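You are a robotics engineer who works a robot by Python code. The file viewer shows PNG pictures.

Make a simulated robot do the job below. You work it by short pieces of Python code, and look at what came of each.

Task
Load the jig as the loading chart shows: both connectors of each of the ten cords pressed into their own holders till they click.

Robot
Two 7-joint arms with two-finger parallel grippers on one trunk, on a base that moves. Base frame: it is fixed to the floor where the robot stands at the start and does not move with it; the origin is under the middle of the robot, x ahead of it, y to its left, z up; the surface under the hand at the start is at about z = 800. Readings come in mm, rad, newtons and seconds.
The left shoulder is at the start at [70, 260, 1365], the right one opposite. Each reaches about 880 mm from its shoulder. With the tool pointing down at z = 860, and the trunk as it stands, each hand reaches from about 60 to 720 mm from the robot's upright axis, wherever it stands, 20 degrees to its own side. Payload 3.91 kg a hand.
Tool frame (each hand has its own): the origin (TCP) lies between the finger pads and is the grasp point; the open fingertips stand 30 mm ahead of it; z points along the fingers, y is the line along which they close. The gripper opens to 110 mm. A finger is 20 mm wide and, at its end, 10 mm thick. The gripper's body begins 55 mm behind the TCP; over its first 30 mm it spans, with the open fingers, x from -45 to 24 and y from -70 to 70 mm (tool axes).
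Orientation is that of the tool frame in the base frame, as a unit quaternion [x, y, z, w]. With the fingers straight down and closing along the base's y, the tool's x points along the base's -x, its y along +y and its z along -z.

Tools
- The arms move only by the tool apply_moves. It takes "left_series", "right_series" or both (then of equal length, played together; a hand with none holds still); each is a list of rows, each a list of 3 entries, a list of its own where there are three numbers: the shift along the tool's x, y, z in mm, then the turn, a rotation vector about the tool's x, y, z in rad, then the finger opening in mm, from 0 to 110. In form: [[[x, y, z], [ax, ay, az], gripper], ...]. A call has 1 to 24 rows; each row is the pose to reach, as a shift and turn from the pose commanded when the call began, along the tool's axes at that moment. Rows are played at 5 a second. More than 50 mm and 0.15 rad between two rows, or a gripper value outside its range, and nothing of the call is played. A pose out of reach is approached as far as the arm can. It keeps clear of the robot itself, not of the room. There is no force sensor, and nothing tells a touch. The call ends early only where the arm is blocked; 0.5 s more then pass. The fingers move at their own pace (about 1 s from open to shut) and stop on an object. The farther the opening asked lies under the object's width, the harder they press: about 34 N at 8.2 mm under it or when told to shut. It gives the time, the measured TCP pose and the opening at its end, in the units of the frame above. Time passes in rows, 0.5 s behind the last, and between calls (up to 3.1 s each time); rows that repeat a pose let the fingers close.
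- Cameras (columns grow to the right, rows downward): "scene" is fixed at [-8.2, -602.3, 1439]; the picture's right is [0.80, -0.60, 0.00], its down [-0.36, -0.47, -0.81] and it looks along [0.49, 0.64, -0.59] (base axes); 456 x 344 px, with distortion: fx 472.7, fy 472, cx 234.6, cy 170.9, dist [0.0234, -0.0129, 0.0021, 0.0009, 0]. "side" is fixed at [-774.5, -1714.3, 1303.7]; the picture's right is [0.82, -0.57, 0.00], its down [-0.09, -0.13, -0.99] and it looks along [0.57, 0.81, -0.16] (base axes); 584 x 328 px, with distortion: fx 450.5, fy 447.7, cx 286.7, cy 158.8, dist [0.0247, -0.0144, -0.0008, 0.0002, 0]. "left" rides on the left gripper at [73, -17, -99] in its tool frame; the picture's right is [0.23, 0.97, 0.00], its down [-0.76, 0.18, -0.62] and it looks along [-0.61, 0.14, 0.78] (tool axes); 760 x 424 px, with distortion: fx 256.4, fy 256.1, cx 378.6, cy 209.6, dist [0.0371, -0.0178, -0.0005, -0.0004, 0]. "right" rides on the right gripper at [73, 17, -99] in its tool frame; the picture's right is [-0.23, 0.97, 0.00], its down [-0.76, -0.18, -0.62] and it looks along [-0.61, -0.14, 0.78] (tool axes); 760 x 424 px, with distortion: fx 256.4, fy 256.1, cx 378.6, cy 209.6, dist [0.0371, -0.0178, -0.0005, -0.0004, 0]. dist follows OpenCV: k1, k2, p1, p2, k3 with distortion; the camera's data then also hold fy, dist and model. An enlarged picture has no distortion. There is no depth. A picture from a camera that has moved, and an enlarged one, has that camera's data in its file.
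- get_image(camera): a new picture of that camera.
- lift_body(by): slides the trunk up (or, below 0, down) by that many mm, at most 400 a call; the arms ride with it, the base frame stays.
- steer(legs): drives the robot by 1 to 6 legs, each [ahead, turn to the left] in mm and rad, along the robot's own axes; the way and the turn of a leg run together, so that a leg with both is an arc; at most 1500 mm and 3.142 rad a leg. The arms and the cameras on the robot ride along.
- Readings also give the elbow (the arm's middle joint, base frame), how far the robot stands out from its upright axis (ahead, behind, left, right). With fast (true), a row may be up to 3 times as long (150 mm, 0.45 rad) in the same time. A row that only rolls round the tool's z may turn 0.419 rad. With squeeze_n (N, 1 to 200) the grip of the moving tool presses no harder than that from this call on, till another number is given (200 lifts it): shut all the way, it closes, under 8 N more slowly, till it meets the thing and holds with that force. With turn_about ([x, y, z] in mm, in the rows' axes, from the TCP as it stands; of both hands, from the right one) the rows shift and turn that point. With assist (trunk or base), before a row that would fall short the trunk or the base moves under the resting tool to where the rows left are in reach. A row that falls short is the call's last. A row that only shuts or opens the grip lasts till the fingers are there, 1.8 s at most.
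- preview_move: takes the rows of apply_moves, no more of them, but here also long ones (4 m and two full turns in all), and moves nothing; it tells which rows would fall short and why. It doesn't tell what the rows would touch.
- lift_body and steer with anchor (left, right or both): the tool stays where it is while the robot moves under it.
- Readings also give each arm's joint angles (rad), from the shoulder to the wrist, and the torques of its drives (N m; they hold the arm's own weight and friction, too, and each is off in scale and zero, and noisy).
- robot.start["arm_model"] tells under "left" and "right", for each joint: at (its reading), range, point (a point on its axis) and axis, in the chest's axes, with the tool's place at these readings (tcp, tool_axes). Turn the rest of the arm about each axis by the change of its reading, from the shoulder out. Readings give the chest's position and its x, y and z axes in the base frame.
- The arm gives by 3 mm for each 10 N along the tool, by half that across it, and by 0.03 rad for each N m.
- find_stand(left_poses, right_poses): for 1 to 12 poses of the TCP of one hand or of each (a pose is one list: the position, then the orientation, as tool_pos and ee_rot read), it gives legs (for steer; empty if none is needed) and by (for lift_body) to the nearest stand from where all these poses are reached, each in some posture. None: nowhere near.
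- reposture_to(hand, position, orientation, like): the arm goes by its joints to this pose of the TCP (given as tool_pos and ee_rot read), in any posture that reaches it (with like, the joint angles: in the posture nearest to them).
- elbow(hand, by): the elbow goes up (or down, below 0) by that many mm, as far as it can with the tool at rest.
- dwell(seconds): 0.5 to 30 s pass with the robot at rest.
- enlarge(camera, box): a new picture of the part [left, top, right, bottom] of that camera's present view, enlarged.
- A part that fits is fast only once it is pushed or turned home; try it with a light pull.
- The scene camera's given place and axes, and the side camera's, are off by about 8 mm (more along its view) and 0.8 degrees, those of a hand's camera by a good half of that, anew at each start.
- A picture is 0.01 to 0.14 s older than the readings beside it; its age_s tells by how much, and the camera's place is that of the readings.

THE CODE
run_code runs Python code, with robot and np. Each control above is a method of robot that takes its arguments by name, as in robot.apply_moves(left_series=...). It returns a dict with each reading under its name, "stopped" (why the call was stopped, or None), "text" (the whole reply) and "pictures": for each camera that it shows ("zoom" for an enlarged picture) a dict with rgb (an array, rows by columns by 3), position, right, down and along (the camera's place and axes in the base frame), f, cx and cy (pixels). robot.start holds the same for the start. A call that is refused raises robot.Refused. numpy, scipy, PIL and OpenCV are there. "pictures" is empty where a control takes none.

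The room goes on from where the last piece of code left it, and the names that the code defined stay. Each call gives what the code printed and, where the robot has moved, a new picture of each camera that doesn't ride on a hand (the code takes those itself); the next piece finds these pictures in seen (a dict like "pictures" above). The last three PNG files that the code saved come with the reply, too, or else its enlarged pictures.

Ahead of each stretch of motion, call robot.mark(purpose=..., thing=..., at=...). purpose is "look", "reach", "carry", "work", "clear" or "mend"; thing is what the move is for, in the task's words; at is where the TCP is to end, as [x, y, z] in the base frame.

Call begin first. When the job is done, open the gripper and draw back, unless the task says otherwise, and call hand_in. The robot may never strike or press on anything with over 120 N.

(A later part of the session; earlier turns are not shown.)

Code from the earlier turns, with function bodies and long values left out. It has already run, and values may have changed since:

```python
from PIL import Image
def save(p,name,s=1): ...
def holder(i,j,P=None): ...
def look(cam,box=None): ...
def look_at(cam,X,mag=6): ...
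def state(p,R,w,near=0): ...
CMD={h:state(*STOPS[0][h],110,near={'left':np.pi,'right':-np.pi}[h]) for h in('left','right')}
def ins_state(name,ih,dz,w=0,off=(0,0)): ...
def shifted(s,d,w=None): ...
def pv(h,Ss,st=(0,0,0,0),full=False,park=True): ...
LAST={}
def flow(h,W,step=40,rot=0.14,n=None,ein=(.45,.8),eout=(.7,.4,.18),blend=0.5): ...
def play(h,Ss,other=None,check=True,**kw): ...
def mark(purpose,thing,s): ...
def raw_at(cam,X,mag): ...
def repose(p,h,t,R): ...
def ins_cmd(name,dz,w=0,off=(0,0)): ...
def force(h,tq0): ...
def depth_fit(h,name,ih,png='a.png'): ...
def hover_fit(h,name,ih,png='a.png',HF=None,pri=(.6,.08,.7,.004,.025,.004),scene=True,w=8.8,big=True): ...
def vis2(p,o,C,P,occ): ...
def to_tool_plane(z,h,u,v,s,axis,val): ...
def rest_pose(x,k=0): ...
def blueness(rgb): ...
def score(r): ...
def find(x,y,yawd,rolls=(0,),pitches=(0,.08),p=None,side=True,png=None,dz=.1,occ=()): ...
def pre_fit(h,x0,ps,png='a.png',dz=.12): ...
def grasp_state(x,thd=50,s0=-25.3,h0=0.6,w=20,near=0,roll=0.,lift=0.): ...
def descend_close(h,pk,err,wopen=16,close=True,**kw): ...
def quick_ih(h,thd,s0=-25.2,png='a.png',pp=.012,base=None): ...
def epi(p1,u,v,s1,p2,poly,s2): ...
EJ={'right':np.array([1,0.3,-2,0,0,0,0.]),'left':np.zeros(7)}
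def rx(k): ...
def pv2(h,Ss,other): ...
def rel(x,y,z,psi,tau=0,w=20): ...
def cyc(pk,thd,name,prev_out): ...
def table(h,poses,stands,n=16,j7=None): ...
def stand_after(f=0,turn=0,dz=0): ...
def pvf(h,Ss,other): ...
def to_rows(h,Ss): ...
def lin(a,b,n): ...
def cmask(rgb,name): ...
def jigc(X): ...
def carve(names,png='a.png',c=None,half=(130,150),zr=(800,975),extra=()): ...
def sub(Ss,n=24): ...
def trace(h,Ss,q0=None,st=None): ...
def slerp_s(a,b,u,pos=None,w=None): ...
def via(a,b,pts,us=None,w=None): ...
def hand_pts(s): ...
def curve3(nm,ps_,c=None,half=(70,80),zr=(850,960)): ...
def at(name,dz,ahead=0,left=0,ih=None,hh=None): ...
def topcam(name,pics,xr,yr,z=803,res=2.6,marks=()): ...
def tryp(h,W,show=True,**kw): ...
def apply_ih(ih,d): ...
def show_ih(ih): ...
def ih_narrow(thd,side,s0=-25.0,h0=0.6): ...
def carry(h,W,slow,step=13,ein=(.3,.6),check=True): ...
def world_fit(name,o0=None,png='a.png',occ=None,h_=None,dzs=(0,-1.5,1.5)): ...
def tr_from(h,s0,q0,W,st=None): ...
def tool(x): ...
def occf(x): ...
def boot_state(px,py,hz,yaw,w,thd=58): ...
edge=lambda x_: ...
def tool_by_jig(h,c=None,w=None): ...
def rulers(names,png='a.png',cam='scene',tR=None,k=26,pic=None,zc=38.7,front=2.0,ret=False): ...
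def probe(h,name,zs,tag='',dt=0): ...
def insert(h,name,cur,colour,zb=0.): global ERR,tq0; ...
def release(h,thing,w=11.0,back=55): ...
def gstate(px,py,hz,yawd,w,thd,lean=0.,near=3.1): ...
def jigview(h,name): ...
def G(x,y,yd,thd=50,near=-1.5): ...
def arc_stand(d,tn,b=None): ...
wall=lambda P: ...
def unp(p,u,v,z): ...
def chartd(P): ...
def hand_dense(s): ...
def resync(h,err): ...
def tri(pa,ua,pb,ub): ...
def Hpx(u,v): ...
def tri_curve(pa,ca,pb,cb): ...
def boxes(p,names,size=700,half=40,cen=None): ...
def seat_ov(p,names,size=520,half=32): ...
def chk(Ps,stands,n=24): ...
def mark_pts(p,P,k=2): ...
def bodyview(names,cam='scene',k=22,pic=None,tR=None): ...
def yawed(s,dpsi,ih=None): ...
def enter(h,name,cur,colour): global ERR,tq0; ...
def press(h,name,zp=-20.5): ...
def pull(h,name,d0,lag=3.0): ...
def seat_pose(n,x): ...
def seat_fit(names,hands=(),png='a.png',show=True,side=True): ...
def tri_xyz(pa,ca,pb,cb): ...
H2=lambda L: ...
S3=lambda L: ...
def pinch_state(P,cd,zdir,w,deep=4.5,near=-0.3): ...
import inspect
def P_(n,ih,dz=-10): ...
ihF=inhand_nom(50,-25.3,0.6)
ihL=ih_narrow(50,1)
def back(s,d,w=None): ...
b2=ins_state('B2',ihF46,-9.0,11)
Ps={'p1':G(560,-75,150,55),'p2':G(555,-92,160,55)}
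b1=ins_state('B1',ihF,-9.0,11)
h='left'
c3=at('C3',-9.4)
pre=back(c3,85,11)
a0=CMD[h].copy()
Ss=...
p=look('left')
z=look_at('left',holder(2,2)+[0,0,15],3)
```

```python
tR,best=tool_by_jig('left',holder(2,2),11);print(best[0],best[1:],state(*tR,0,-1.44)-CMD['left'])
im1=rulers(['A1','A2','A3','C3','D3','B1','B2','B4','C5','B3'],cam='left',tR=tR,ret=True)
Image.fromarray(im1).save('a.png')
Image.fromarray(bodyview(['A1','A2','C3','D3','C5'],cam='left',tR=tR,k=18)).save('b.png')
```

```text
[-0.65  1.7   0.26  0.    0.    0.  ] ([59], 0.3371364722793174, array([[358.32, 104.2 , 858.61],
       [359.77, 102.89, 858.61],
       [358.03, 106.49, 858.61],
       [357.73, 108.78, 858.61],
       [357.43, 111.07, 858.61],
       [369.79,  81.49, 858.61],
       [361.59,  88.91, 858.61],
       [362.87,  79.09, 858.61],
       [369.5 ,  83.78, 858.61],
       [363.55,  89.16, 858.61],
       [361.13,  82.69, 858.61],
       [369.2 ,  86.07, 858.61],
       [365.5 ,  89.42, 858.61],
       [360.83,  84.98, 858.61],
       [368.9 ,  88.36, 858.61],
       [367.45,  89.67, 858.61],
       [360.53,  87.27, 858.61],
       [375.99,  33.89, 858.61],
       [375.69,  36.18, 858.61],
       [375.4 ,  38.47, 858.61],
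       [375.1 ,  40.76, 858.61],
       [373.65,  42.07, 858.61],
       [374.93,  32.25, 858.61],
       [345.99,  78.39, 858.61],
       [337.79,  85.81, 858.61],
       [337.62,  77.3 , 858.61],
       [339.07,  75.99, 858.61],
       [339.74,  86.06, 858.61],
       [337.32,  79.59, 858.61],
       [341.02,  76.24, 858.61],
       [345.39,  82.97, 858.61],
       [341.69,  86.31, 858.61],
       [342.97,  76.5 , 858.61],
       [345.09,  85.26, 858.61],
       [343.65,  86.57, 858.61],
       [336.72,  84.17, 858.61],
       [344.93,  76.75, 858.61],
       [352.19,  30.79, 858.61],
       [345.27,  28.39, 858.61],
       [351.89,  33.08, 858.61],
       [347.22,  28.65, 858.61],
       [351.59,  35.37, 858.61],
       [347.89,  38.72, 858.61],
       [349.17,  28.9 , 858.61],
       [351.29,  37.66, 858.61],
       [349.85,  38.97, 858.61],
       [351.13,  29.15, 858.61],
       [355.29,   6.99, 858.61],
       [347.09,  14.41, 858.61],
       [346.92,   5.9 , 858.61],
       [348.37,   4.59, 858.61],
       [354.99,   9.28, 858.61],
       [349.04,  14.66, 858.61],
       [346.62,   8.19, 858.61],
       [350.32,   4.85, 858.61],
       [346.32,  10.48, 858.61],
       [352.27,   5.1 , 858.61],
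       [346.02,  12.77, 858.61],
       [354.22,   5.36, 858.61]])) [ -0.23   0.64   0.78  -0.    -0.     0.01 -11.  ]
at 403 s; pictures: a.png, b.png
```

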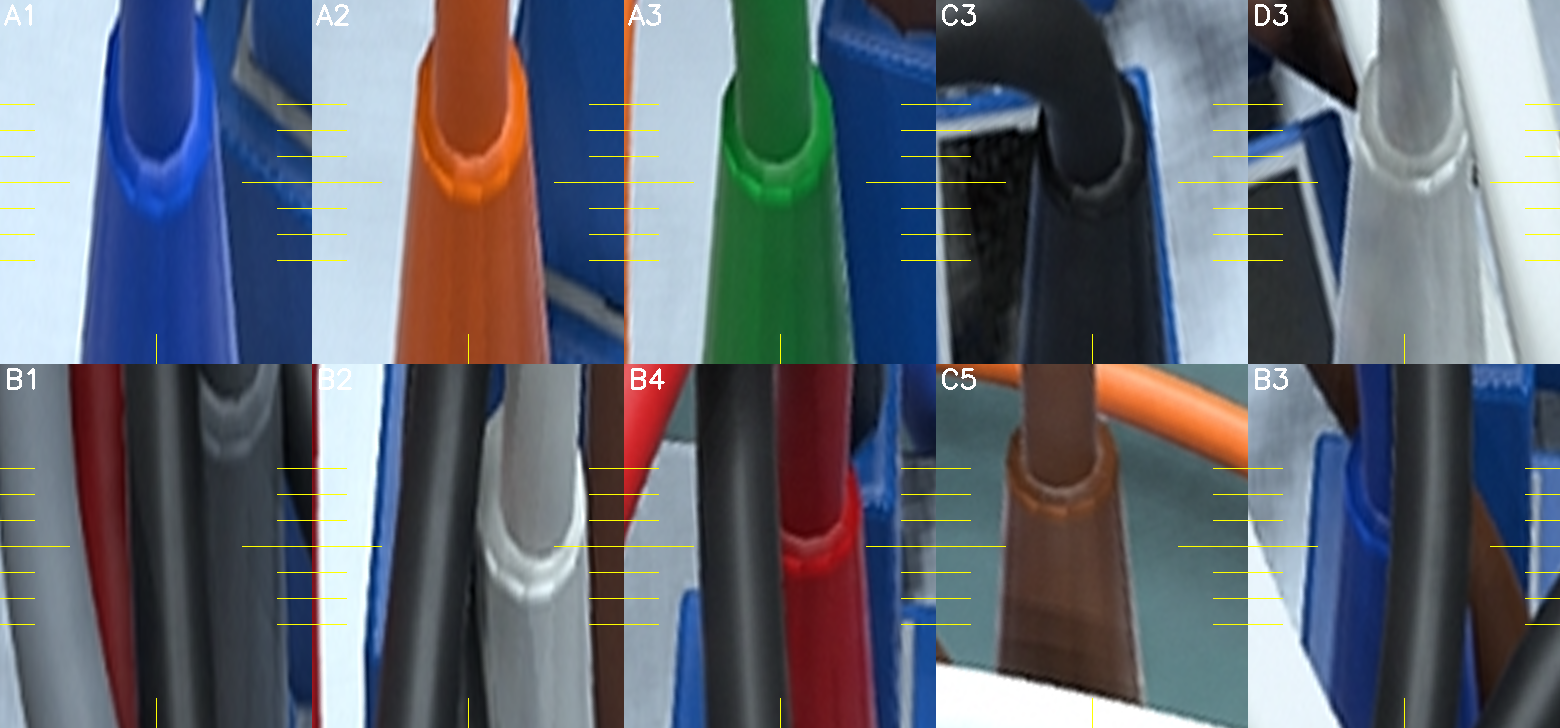

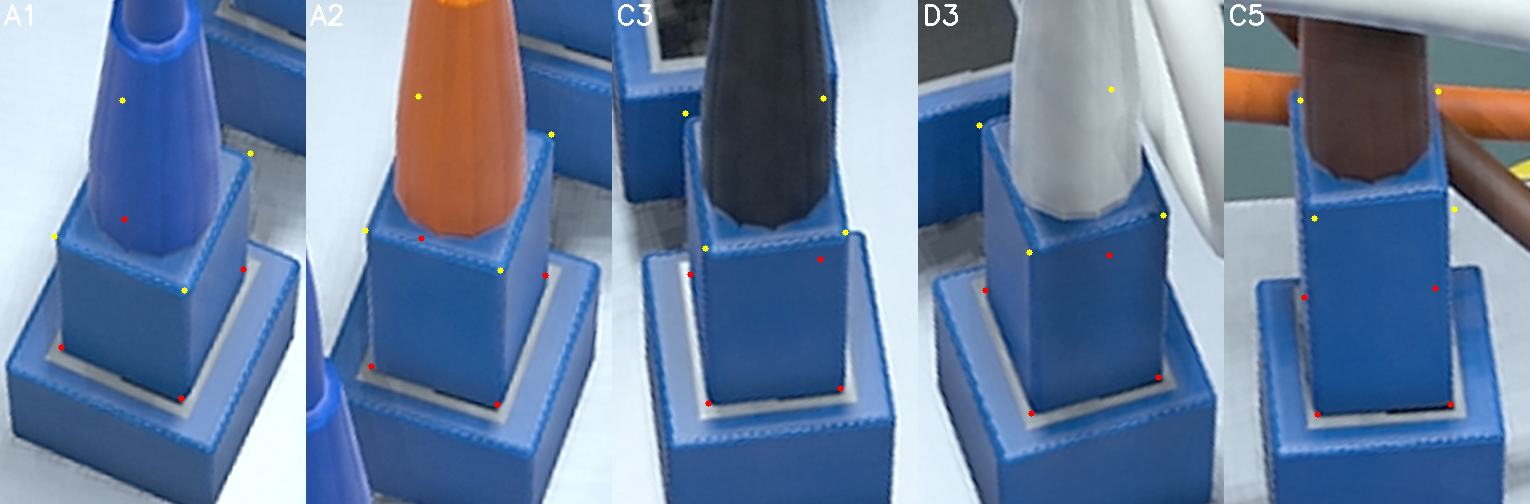

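```python
h='left';EJ['left']=np.array([-0.2,0.6,0.8,0,0,0,0])
b1=at('B1',-9.0,ih=ihF);b1[6]=11
a0=CMD[h].copy()
for nm,W in {
 'a':[np.array([340,128,935,-0.65,0.87,0,11]),back(b1,75,11),b1],
 'b':[np.array([340,128,935,-0.65,0.87,0,11]),back(b2,80,11),b2],
 }.items():
    print(nm);Ss=tryp(h,W)
    print(pv(h,sub(Ss),park=False,full=True)[:600])
    print(np.round(trace(h,Ss)[::2],2))
```

```text
a
15 ok q3 max -1.93 j5 min -0.32 j6 min -1.66 j2 min -0.16 end [ 0.91 -0.02 -2.2   1.74  0.93 -1.45 -2.1 ]
every row is in reach
[[ 1.34  0.32 -2.02  1.7  -0.32  0.18 -2.12  0.  ]
 [ 1.28  0.39 -1.99  1.87 -0.27 -0.14 -1.99  0.  ]
 [ 1.2   0.41 -1.96  2.02 -0.2  -0.51 -1.87  0.  ]
 [ 1.1   0.38 -1.94  2.12 -0.1  -0.88 -1.81  0.  ]
 [ 0.98  0.29 -2.02  2.14  0.36 -1.23 -2.04  0.  ]
 [ 1.24 -0.14 -2.56  2.06  0.99 -1.58 -1.8   0.  ]
 [ 1.03 -0.08 -2.36  1.83  1.   -1.56 -1.99  0.  ]
 [ 0.91 -0.02 -2.2   1.74  0.93 -1.45 -2.1   0.  ]]
b
15 ok q3 max -1.85 j5 min -0.32 j6 min -1.64 j2 min 0.02 end [ 0.86  0.02 -1.87  1.77 -0.05 -1.49 -1.46]
every row is in reach
[[ 1.34  0.32 -2.02  1.7  -0.32  0.18 -2.12  0.  ]
 [ 1.28  0.39 -1.99  1.87 -0.27 -0.14 -1.99  0.  ]
 [ 1.21  0.41 -1.96  2.02 -0.21 -0.52 -1.86  0.  ]
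 [ 1.12  0.36 -1.94  2.12 -0.15 -0.91 -1.74  0.  ]
 [ 1.01  0.25 -1.91  2.14 -0.12 -1.28 -1.62  0.  ]
 [ 0.89  0.11 -1.86  2.07 -0.09 -1.58 -1.53  0.  ]
 [ 0.86  0.03 -1.86  1.85 -0.06 -1.56 -1.47  0.  ]
 [ 0.86  0.02 -1.87  1.77 -0.05 -1.49 -1.46  0.  ]]
at 403 s; pictures: scene, side
```

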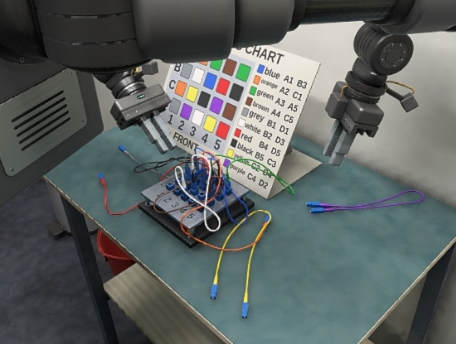

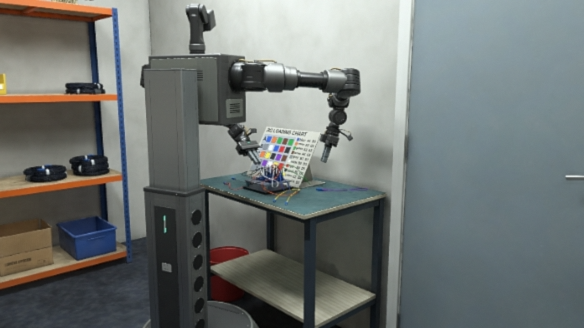

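```python
h='left';GW=8.8;IH=ihF
pre=back(b1,62,11)
mark('mend','grey connector in B1',pre)
Ss=flow(h,[np.array([338,128,932,-0.65,0.87,0,11]),shifted(back(b1,72,11),[0,3,3]),pre])
print(np.round(trace(h,Ss),2))
play(h,Ss)
p=look('left');save(p,'a.png',1.7)
z=look_at('left',holder(1,1)+[0,0,15],3);save(z,'b.png',1.6)
save(look_at('scene',holder(2,1)+[0,0,30],4),'c.png',2)
```

```text
[[ 1.34  0.32 -2.02  1.7  -0.32  0.18 -2.12  0.  ]
 [ 1.31  0.35 -2.01  1.78 -0.3   0.04 -2.06  0.  ]
 [ 1.28  0.39 -1.99  1.87 -0.27 -0.14 -1.99  0.  ]
 [ 1.24  0.41 -1.98  1.95 -0.23 -0.32 -1.93  0.  ]
 [ 1.2   0.42 -1.97  2.02 -0.2  -0.5  -1.88  0.  ]
 [ 1.15  0.41 -1.96  2.07 -0.15 -0.69 -1.84  0.  ]
 [ 1.09  0.39 -1.94  2.12 -0.09 -0.88 -1.82  0.  ]
 [ 1.02  0.36 -1.93  2.14  0.01 -1.06 -1.86  0.  ]
 [ 0.97  0.3  -2.01  2.14  0.35 -1.22 -2.06  0.  ]
 [ 1.17 -0.   -2.49  2.1   1.12 -1.41 -2.16  0.  ]
 [ 1.26 -0.14 -2.57  2.08  0.96 -1.58 -1.76  0.  ]
 [ 1.24 -0.19 -2.56  2.04  0.97 -1.68 -1.7   0.  ]
 [ 1.21 -0.21 -2.54  2.    0.97 -1.73 -1.69  0.  ]
 [ 1.19 -0.19 -2.52  1.97  0.98 -1.71 -1.73  0.  ]]
t=407.0 left tip [336.55 104.75 907.18] err [0.8  0.62 0.88] [-0.0031, 0.0045, 0.001] w 10.9 q [ 1.17 -0.13 -2.43  2.    0.75 -1.7  -1.61] chest 1328.9
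at 407 s; pictures: scene, side, a.png, b.png, c.png
```

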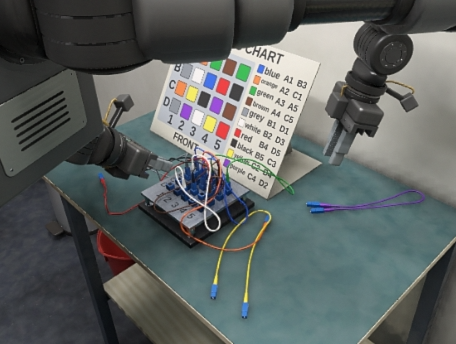

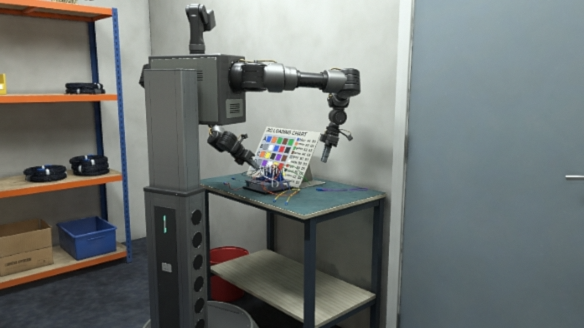

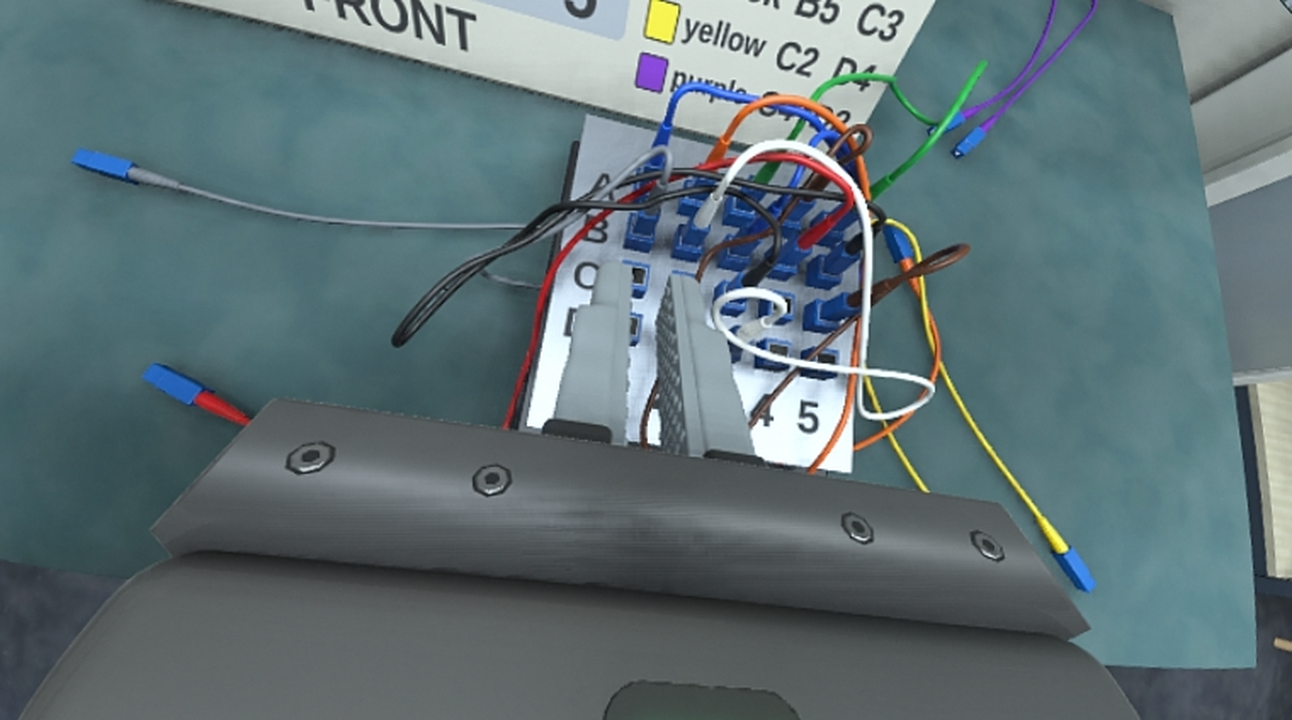

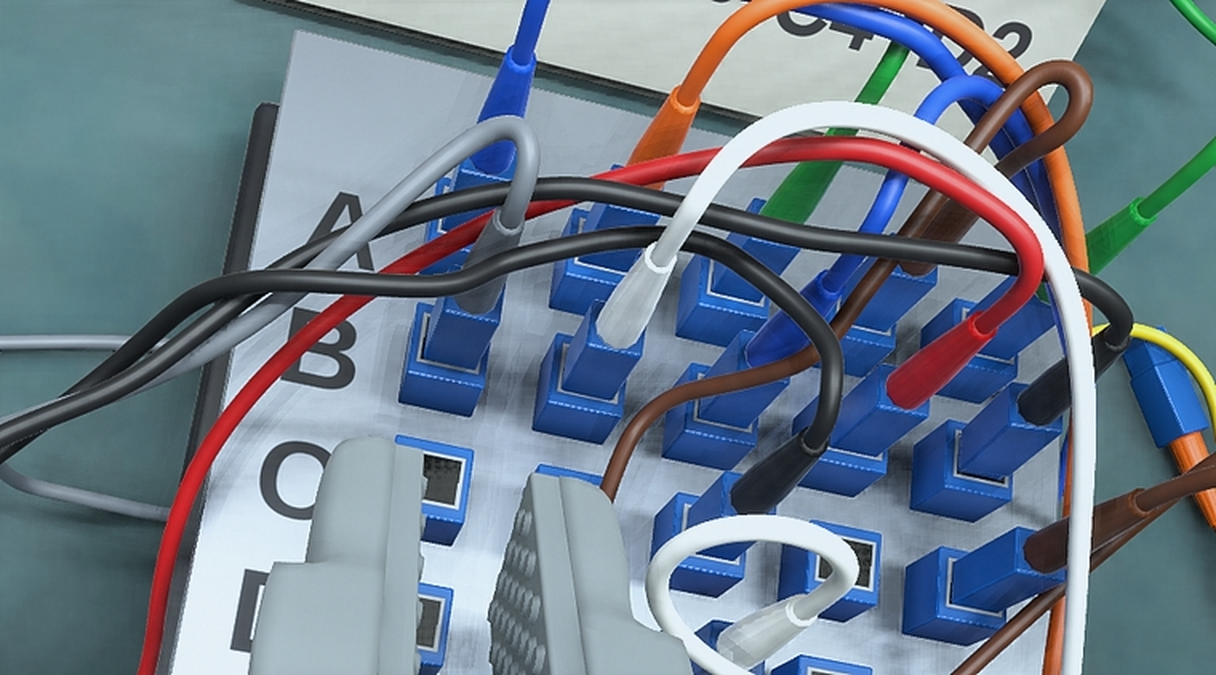

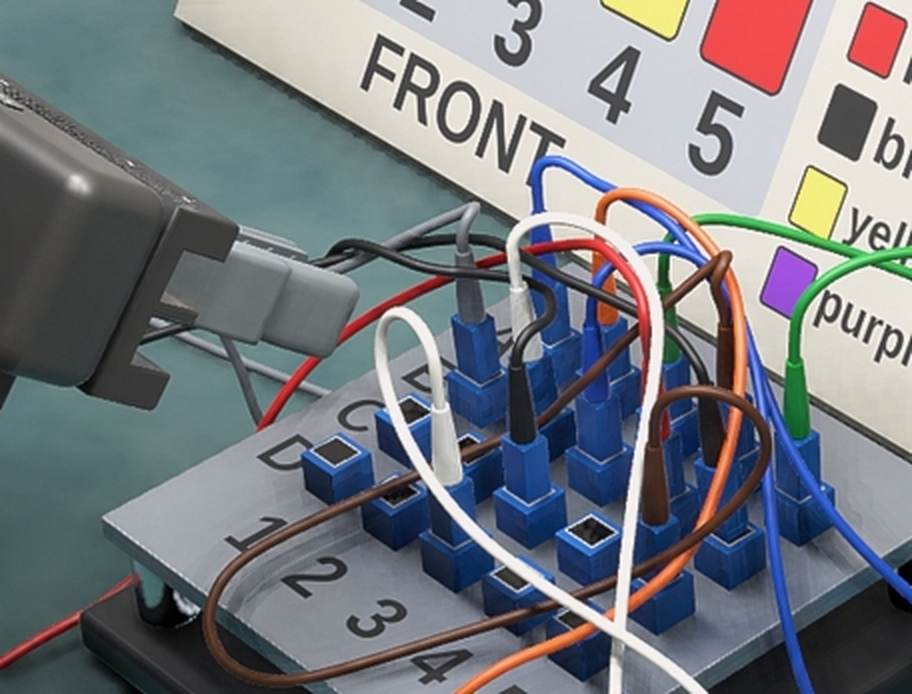

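```python
tR,best=tool_by_jig('left',holder(2,1.5),11);e=state(*tR,0,0.13)-CMD['left'];e[6]=0;print(best[0],best[1:3],e)
im1=rulers(['B1','B2','B3','B4','B5','A1','A2','C3','C5','D3'],cam='left',tR=tR,ret=True)
Image.fromarray(im1).save('a.png')
Image.fromarray(bodyview(['B1','B2','B3','B4','B5'],cam='left',tR=tR,k=18)).save('b.png')
```

```text
[-0.6   0.19 -0.31 -0.    0.    0.  ] ([40], 0.26327731618494377) [ 0.2   0.82  0.57 -0.    0.    0.    0.  ]
at 407 s; pictures: a.png, b.png
```

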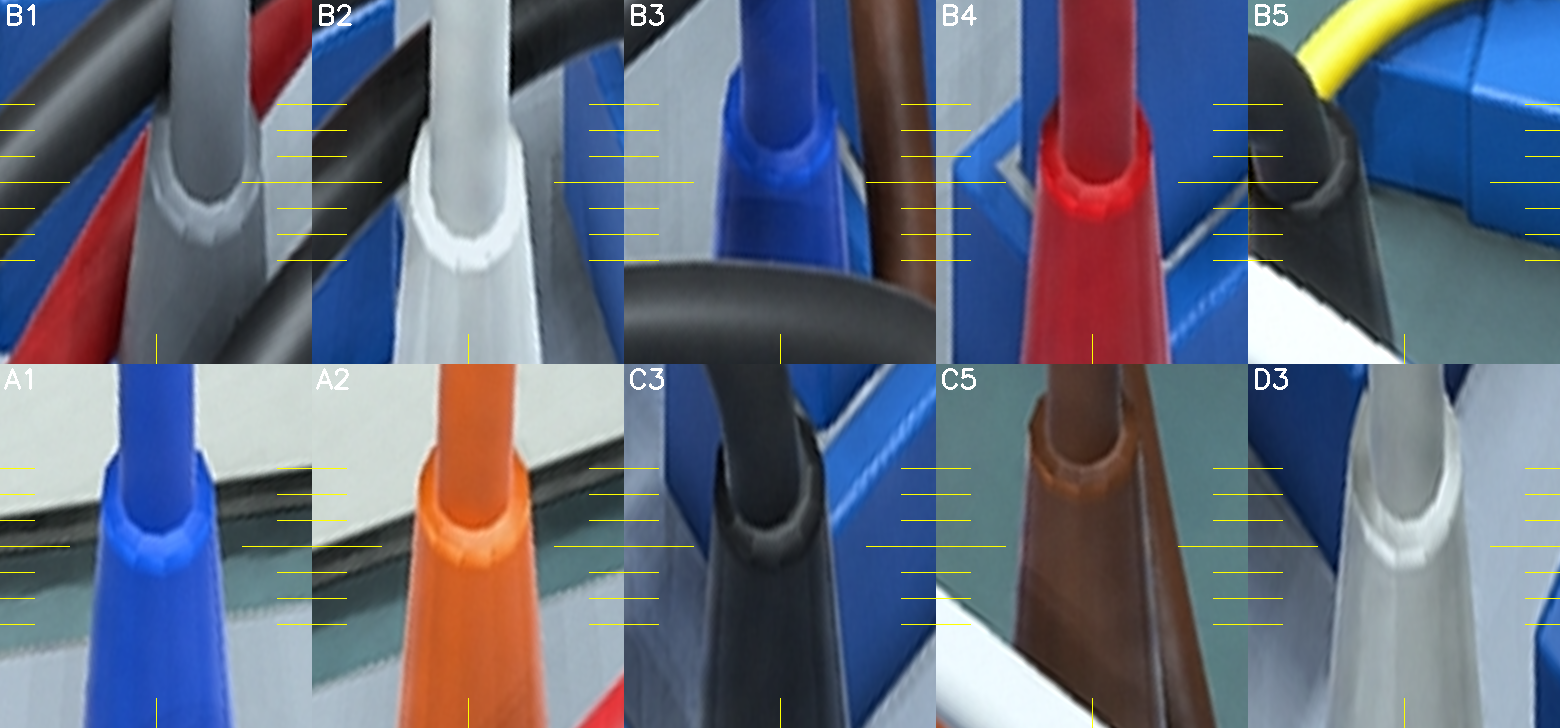

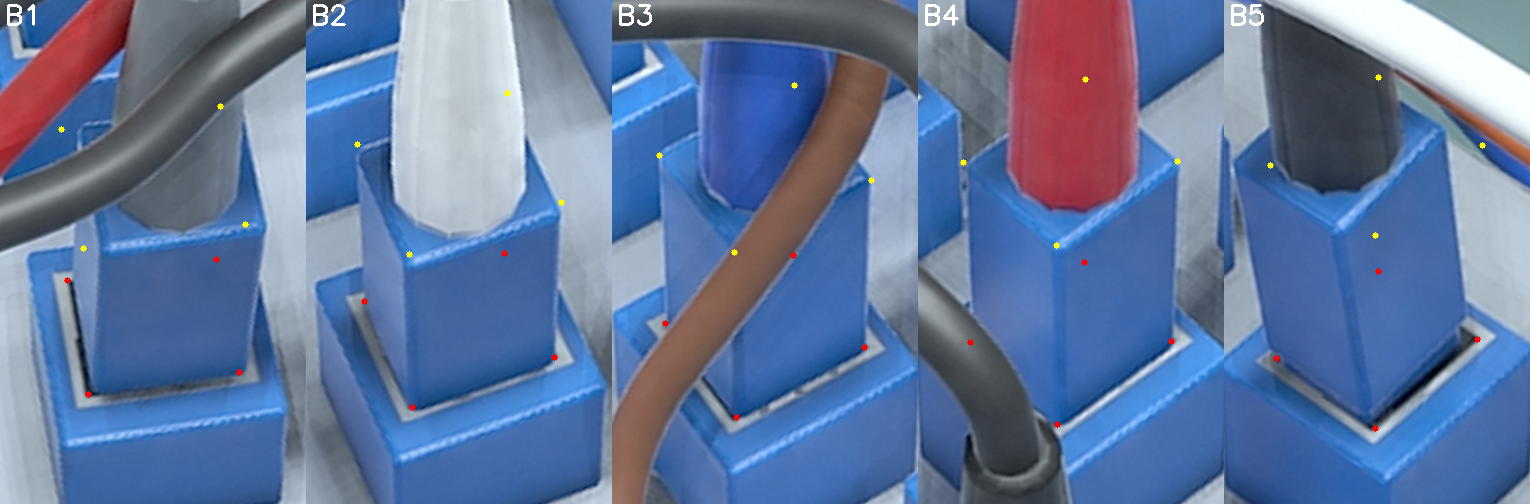

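```python
EJ['left']=e.copy()
tgt=ins_state('B1',IH,-9.0,11,(-0.6,-0.6))-e
mark('mend','grey connector in B1',tgt)
play(h,flow(h,[back(tgt,30),tgt],step=16,eout=(.6,.3,.1)))
z=look_at('left',holder(1,0)+[0,0,12],4);save(z,'b.png',1.4)
save(look_at('scene',holder(1,0)+[0,0,20],6),'c.png',2)
```

```text
t=408.7 left tip [381.9  110.22 865.91] err [-0.03  0.85 -0.76] [-0.0008, 0.005, 0.005] w 11.0 q [ 0.97 -0.   -2.18  1.78  0.59 -1.49 -1.77] chest 1329.2
at 409 s; pictures: scene, side, b.png, c.png
```

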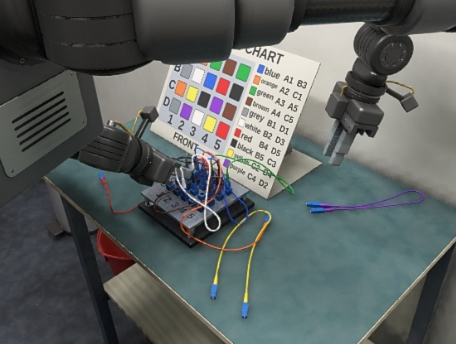

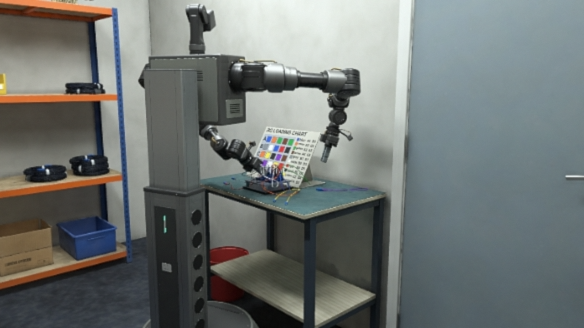

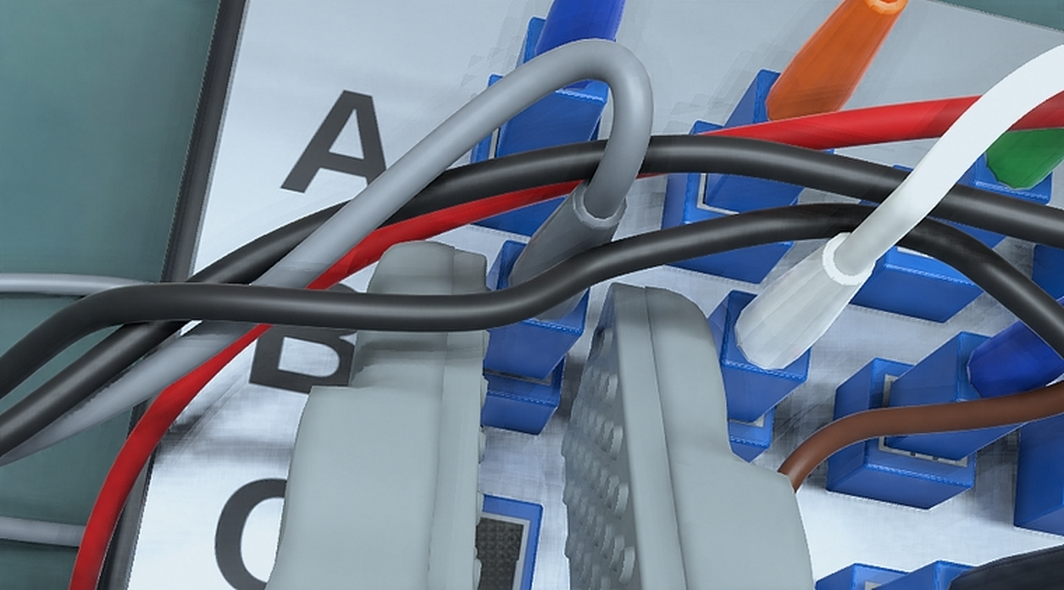

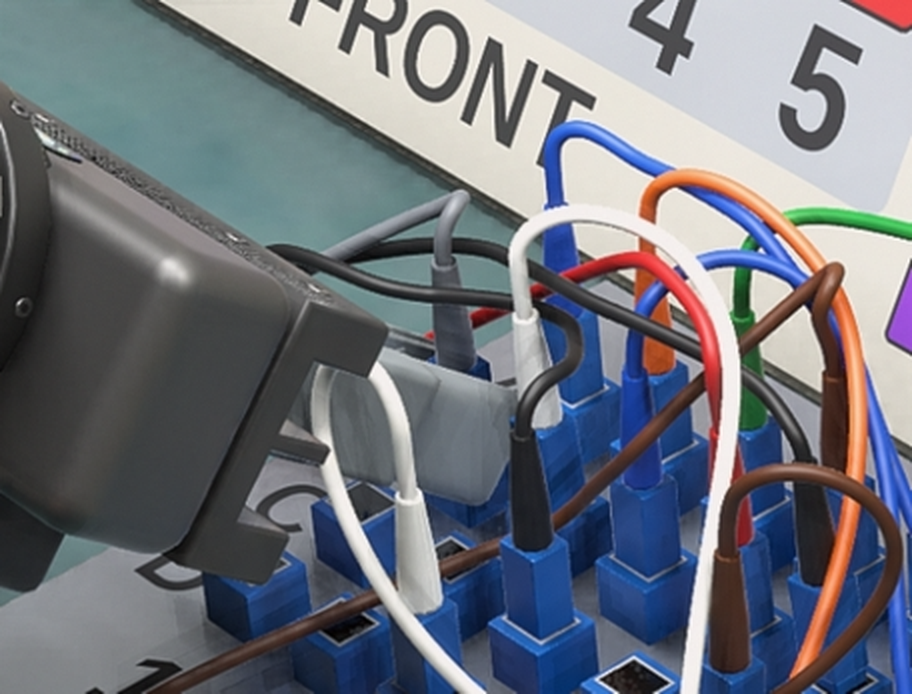

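```python
def jig_err(h,c,w):
    tR,best=tool_by_jig(h,c,w);cur=state(*tR,0,CMD[h][3]);e=cur-CMD[h];e[6]=0;print('jig fit',best[1],round(best[2],2),'err',e[:3],np.round(e[3:6],4).tolist());return e,tR
e,tR=jig_err('left',holder(1.5,2),11)
want=ins_state('B1',IH,-8.4,11,(-0.6,-0.5));print(want-(CMD[h]+e))
```

```text
jig fit [33] 0.36 err [ 0.04  0.05 -0.34] [0.0003, 0.0046, 0.0047]
[ 0.15  0.86  1.51 -0.   -0.   -0.    0.  ]
at 409 s; pictures: 3259_zoom.png
```

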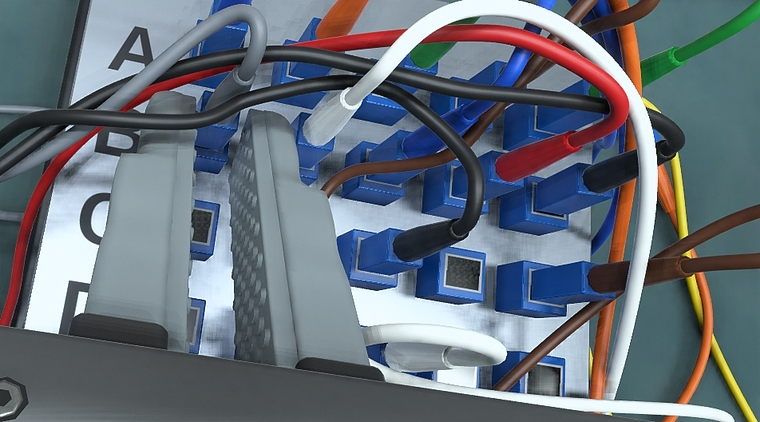

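```python
s=want-e;s[6]=11
play(h,[s,s,shifted(s,0,0)],check=False)
IH,cur=hover_fit(h,'B1',IH)
```

```text
t=410.0 left tip [382.46 109.31 869.22] err [ 0.39 -0.92  1.03] [0.0015, 0.0049, 0.0079] w 8.0 q [ 0.97  0.   -2.18  1.79  0.59 -1.49 -1.77] chest 1329.2
tool corr [-0.07  1.32 -1.05] [0.0007, -0.0003, 0.0014] [26] 0.41
in hand d [-0.    0.09  0.58] [-0.001, 0.023, -0.014] depth -1.83 [51, 14, 21] 0.55 slant 48.70 deg, finger corner s -25.21 h -0.08, nose y -0.18, yaw -0.78 roll 0.03
NOSE from B1 ahead -1.00 left 0.25 up -6.35 | tilt about ahead 0.017 left -0.023 up 0.003
at 410 s; pictures: scene, side, a.png, b.png
```

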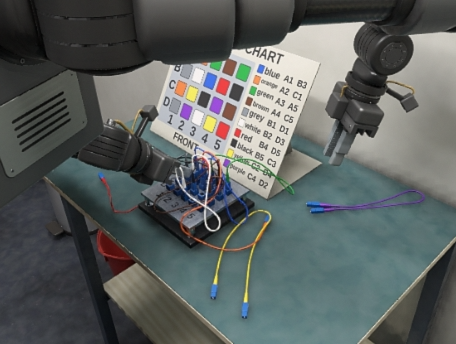

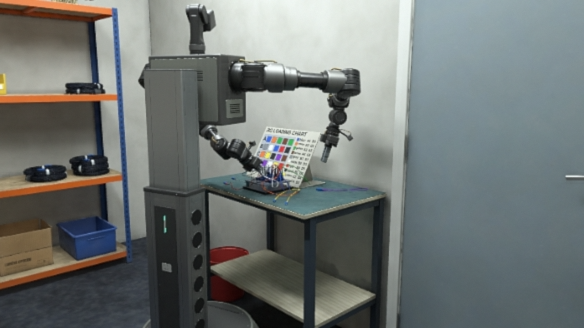

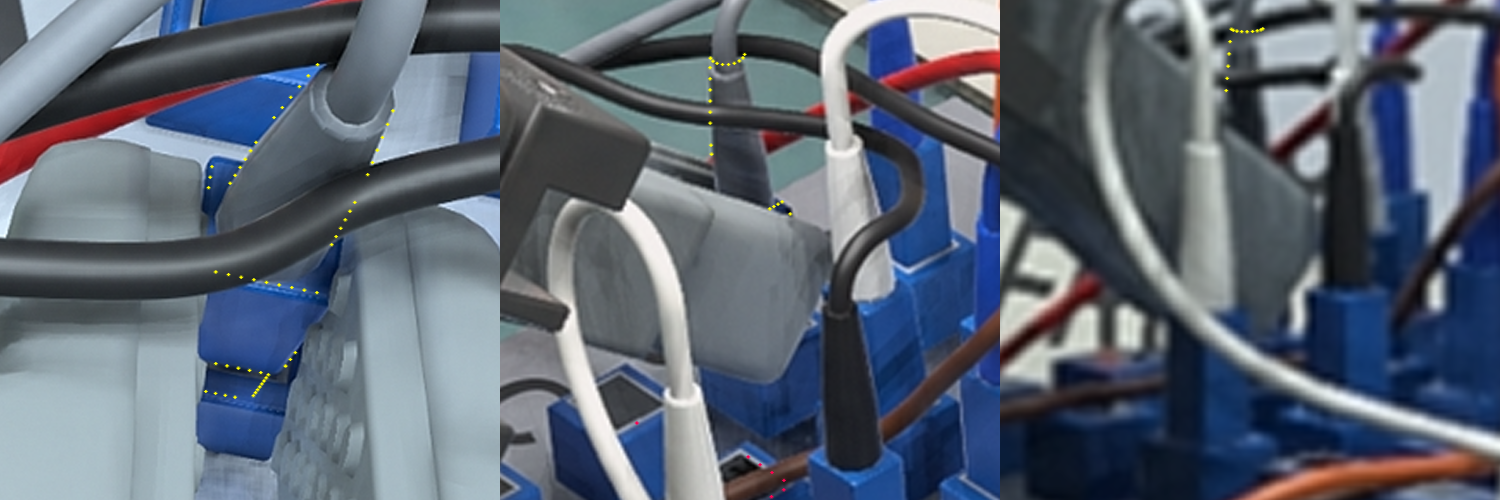

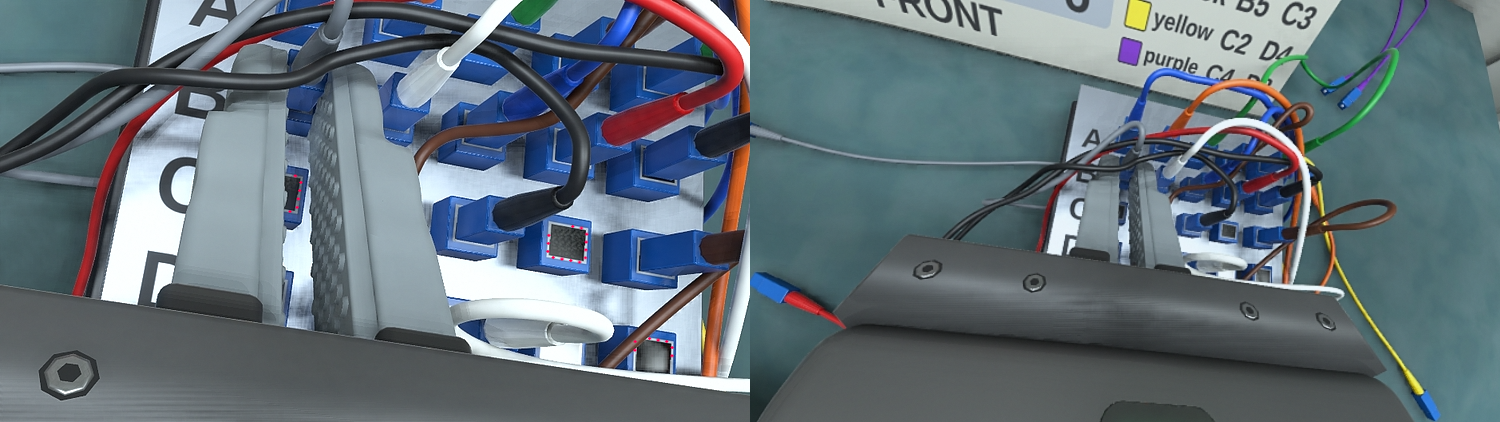

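```python
r0=rulers(['B1'],ret=True)[:,:312]
IH=ihF
ERR=cur-CMD[h];ERR[6]=0;print(ERR, cur-ins_state('B1',IH,-8.4))
tq0=np.array(LAST[h+'_joint torques'])
z_g=-8.4+(cur-ins_state('B1',IH,-8.4))[2];print(z_g)
mark('mend','grey connector in B1',ins_cmd('B1',-10))
play(h,[ins_cmd('B1',z) for z in(-10,-13,-16,-19,-19)],check=False);print('force',force(h,tq0))
d0=depth_fit(h,'B1',IH,'c.png')[0]
r1=rulers(['B1'],ret=True)[:,:312];Image.fromarray(np.hstack([r0,r1])).save('a.png')
```

```text
[-0.3   0.5   1.7   0.    0.01  0.01  0.  ] [-0.87 -0.12  2.04  0.    0.    0.    0.  ]
-6.362666782846441
t=411.1 left tip [383.57 110.24 864.63] err [ 0.62 -0.11  9.08] [0.0074, 0.0288, 0.0025] w 7.8 q [ 0.99 -0.02 -2.23  1.77  0.62 -1.47 -1.74] chest 1329.3
force [  2.84  -4.7  -34.  ]
nose from B1 ahead 0.78 left -0.10 up -11.18 | tilt -0.007 -0.023 0.005 [30] 0.43 lag [0.36 0.06 7.74]
at 411 s; pictures: scene, side, c.png, a.png
```

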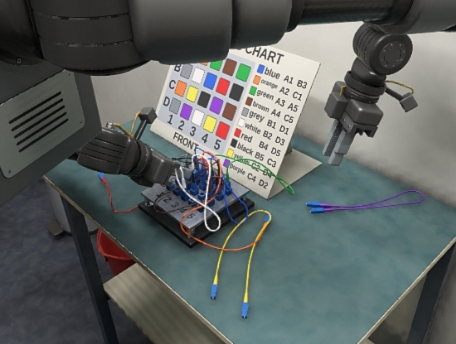

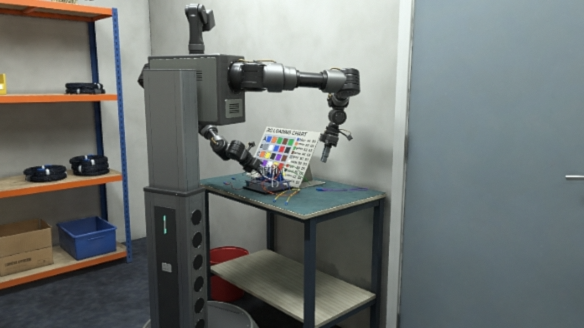

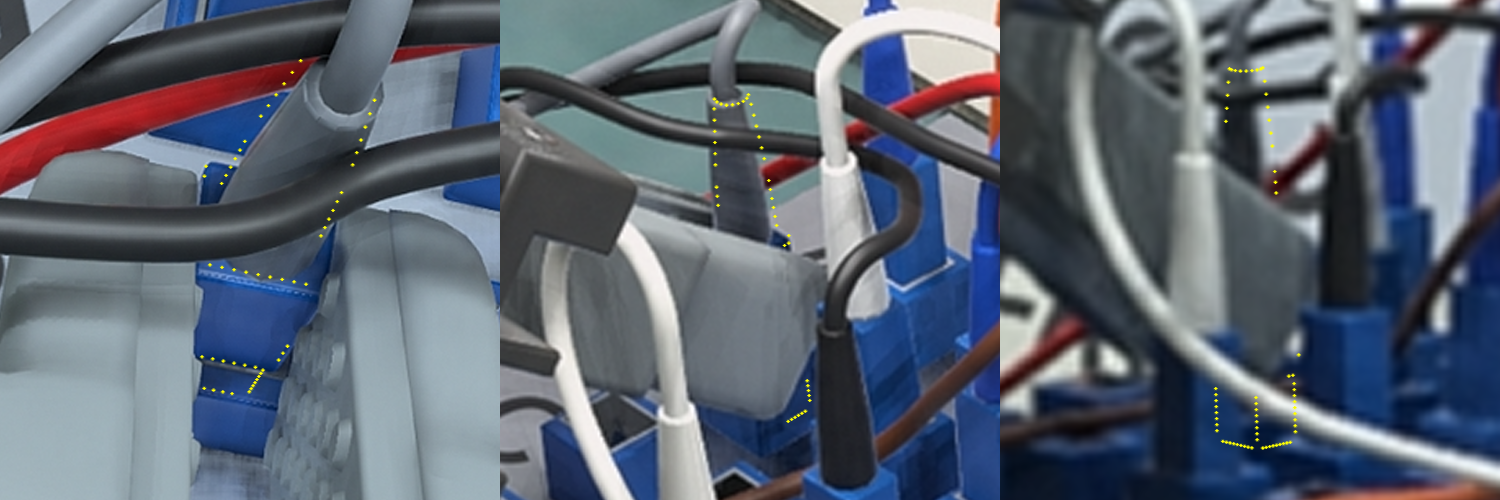

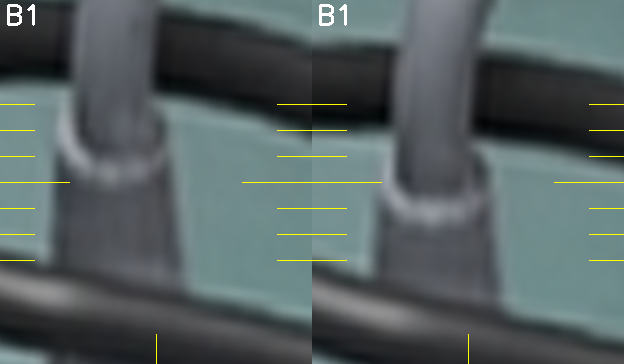

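```python
play(h,[ins_cmd('B1',z) for z in(-15,-10.8,-8.6,-7.0)],check=False);print('force',force(h,tq0))
d=depth_fit(h,'B1',IH,'c.png')[0]
r2=rulers(['B1'],ret=True)[:,:312];Image.fromarray(np.hstack([r0,r1,r2])).save('a.png')
```

```text
t=412.7 left tip [382.4  109.34 865.42] err [-0.55 -1.02 -2.13] [-0.0012, -0.0096, 0.0022] w 7.9 q [ 0.95  0.02 -2.14  1.79  0.56 -1.47 -1.79] chest 1328.8
force [ 0.84  0.89 17.29]
nose from B1 ahead 0.61 left -0.16 up -11.13 | tilt -0.006 0.014 -0.002 [28, 1] 0.41 lag [ 0.86  0.07 -4.08]
at 413 s; pictures: scene, side, c.png, a.png
```

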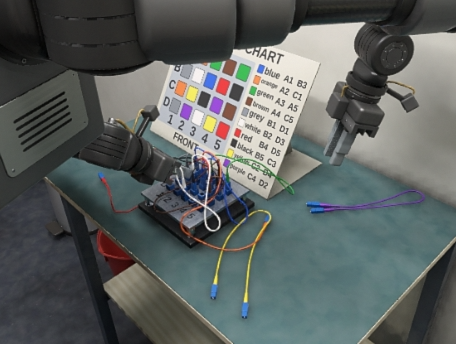

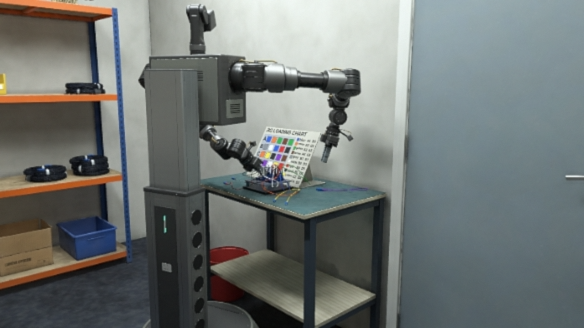

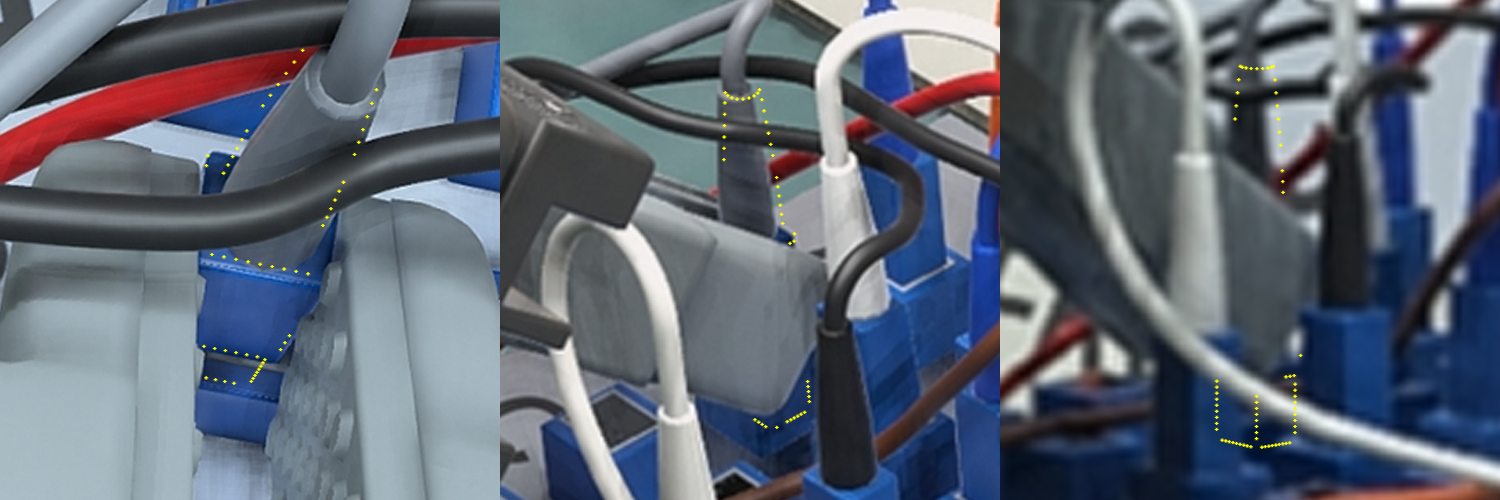

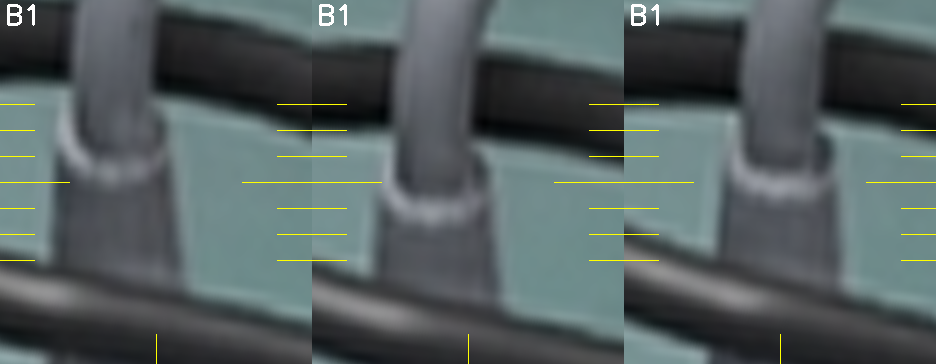

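```python
s=ins_cmd('B1',-10.3)
mark('clear','grey connector in B1',back(s,42))
play(h,[s,shifted(s,0,11)],check=False)
s=shifted(s,[0,0,1.0],11)
play(h,flow(h,[back(s,42)],step=18,ein=(.3,.7),eout=(.6,.3)),check=False)
e,tR=jig_err('left',holder(1.5,2),11)
pH=repose(raw_at('left',holder(2,2)+[0,0,35],2.6),'left',*tR);save(pH,'b.png',2)
pS=look_at('scene',holder(2,1.7)+[0,0,30],5);save(pS,'c.png',3)
rulers(['B1','B2','B3','C3','D3'],'a.png')
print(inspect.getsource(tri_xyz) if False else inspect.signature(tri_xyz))
```

```text
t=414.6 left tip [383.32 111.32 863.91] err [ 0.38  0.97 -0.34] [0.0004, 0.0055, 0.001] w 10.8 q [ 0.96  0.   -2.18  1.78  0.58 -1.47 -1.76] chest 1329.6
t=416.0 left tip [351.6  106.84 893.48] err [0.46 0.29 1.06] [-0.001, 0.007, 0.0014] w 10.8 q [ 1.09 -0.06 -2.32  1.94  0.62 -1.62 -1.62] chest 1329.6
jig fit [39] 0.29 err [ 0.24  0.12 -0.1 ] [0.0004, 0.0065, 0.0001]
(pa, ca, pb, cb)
at 416 s; pictures: scene, side, b.png, c.png, a.png
```

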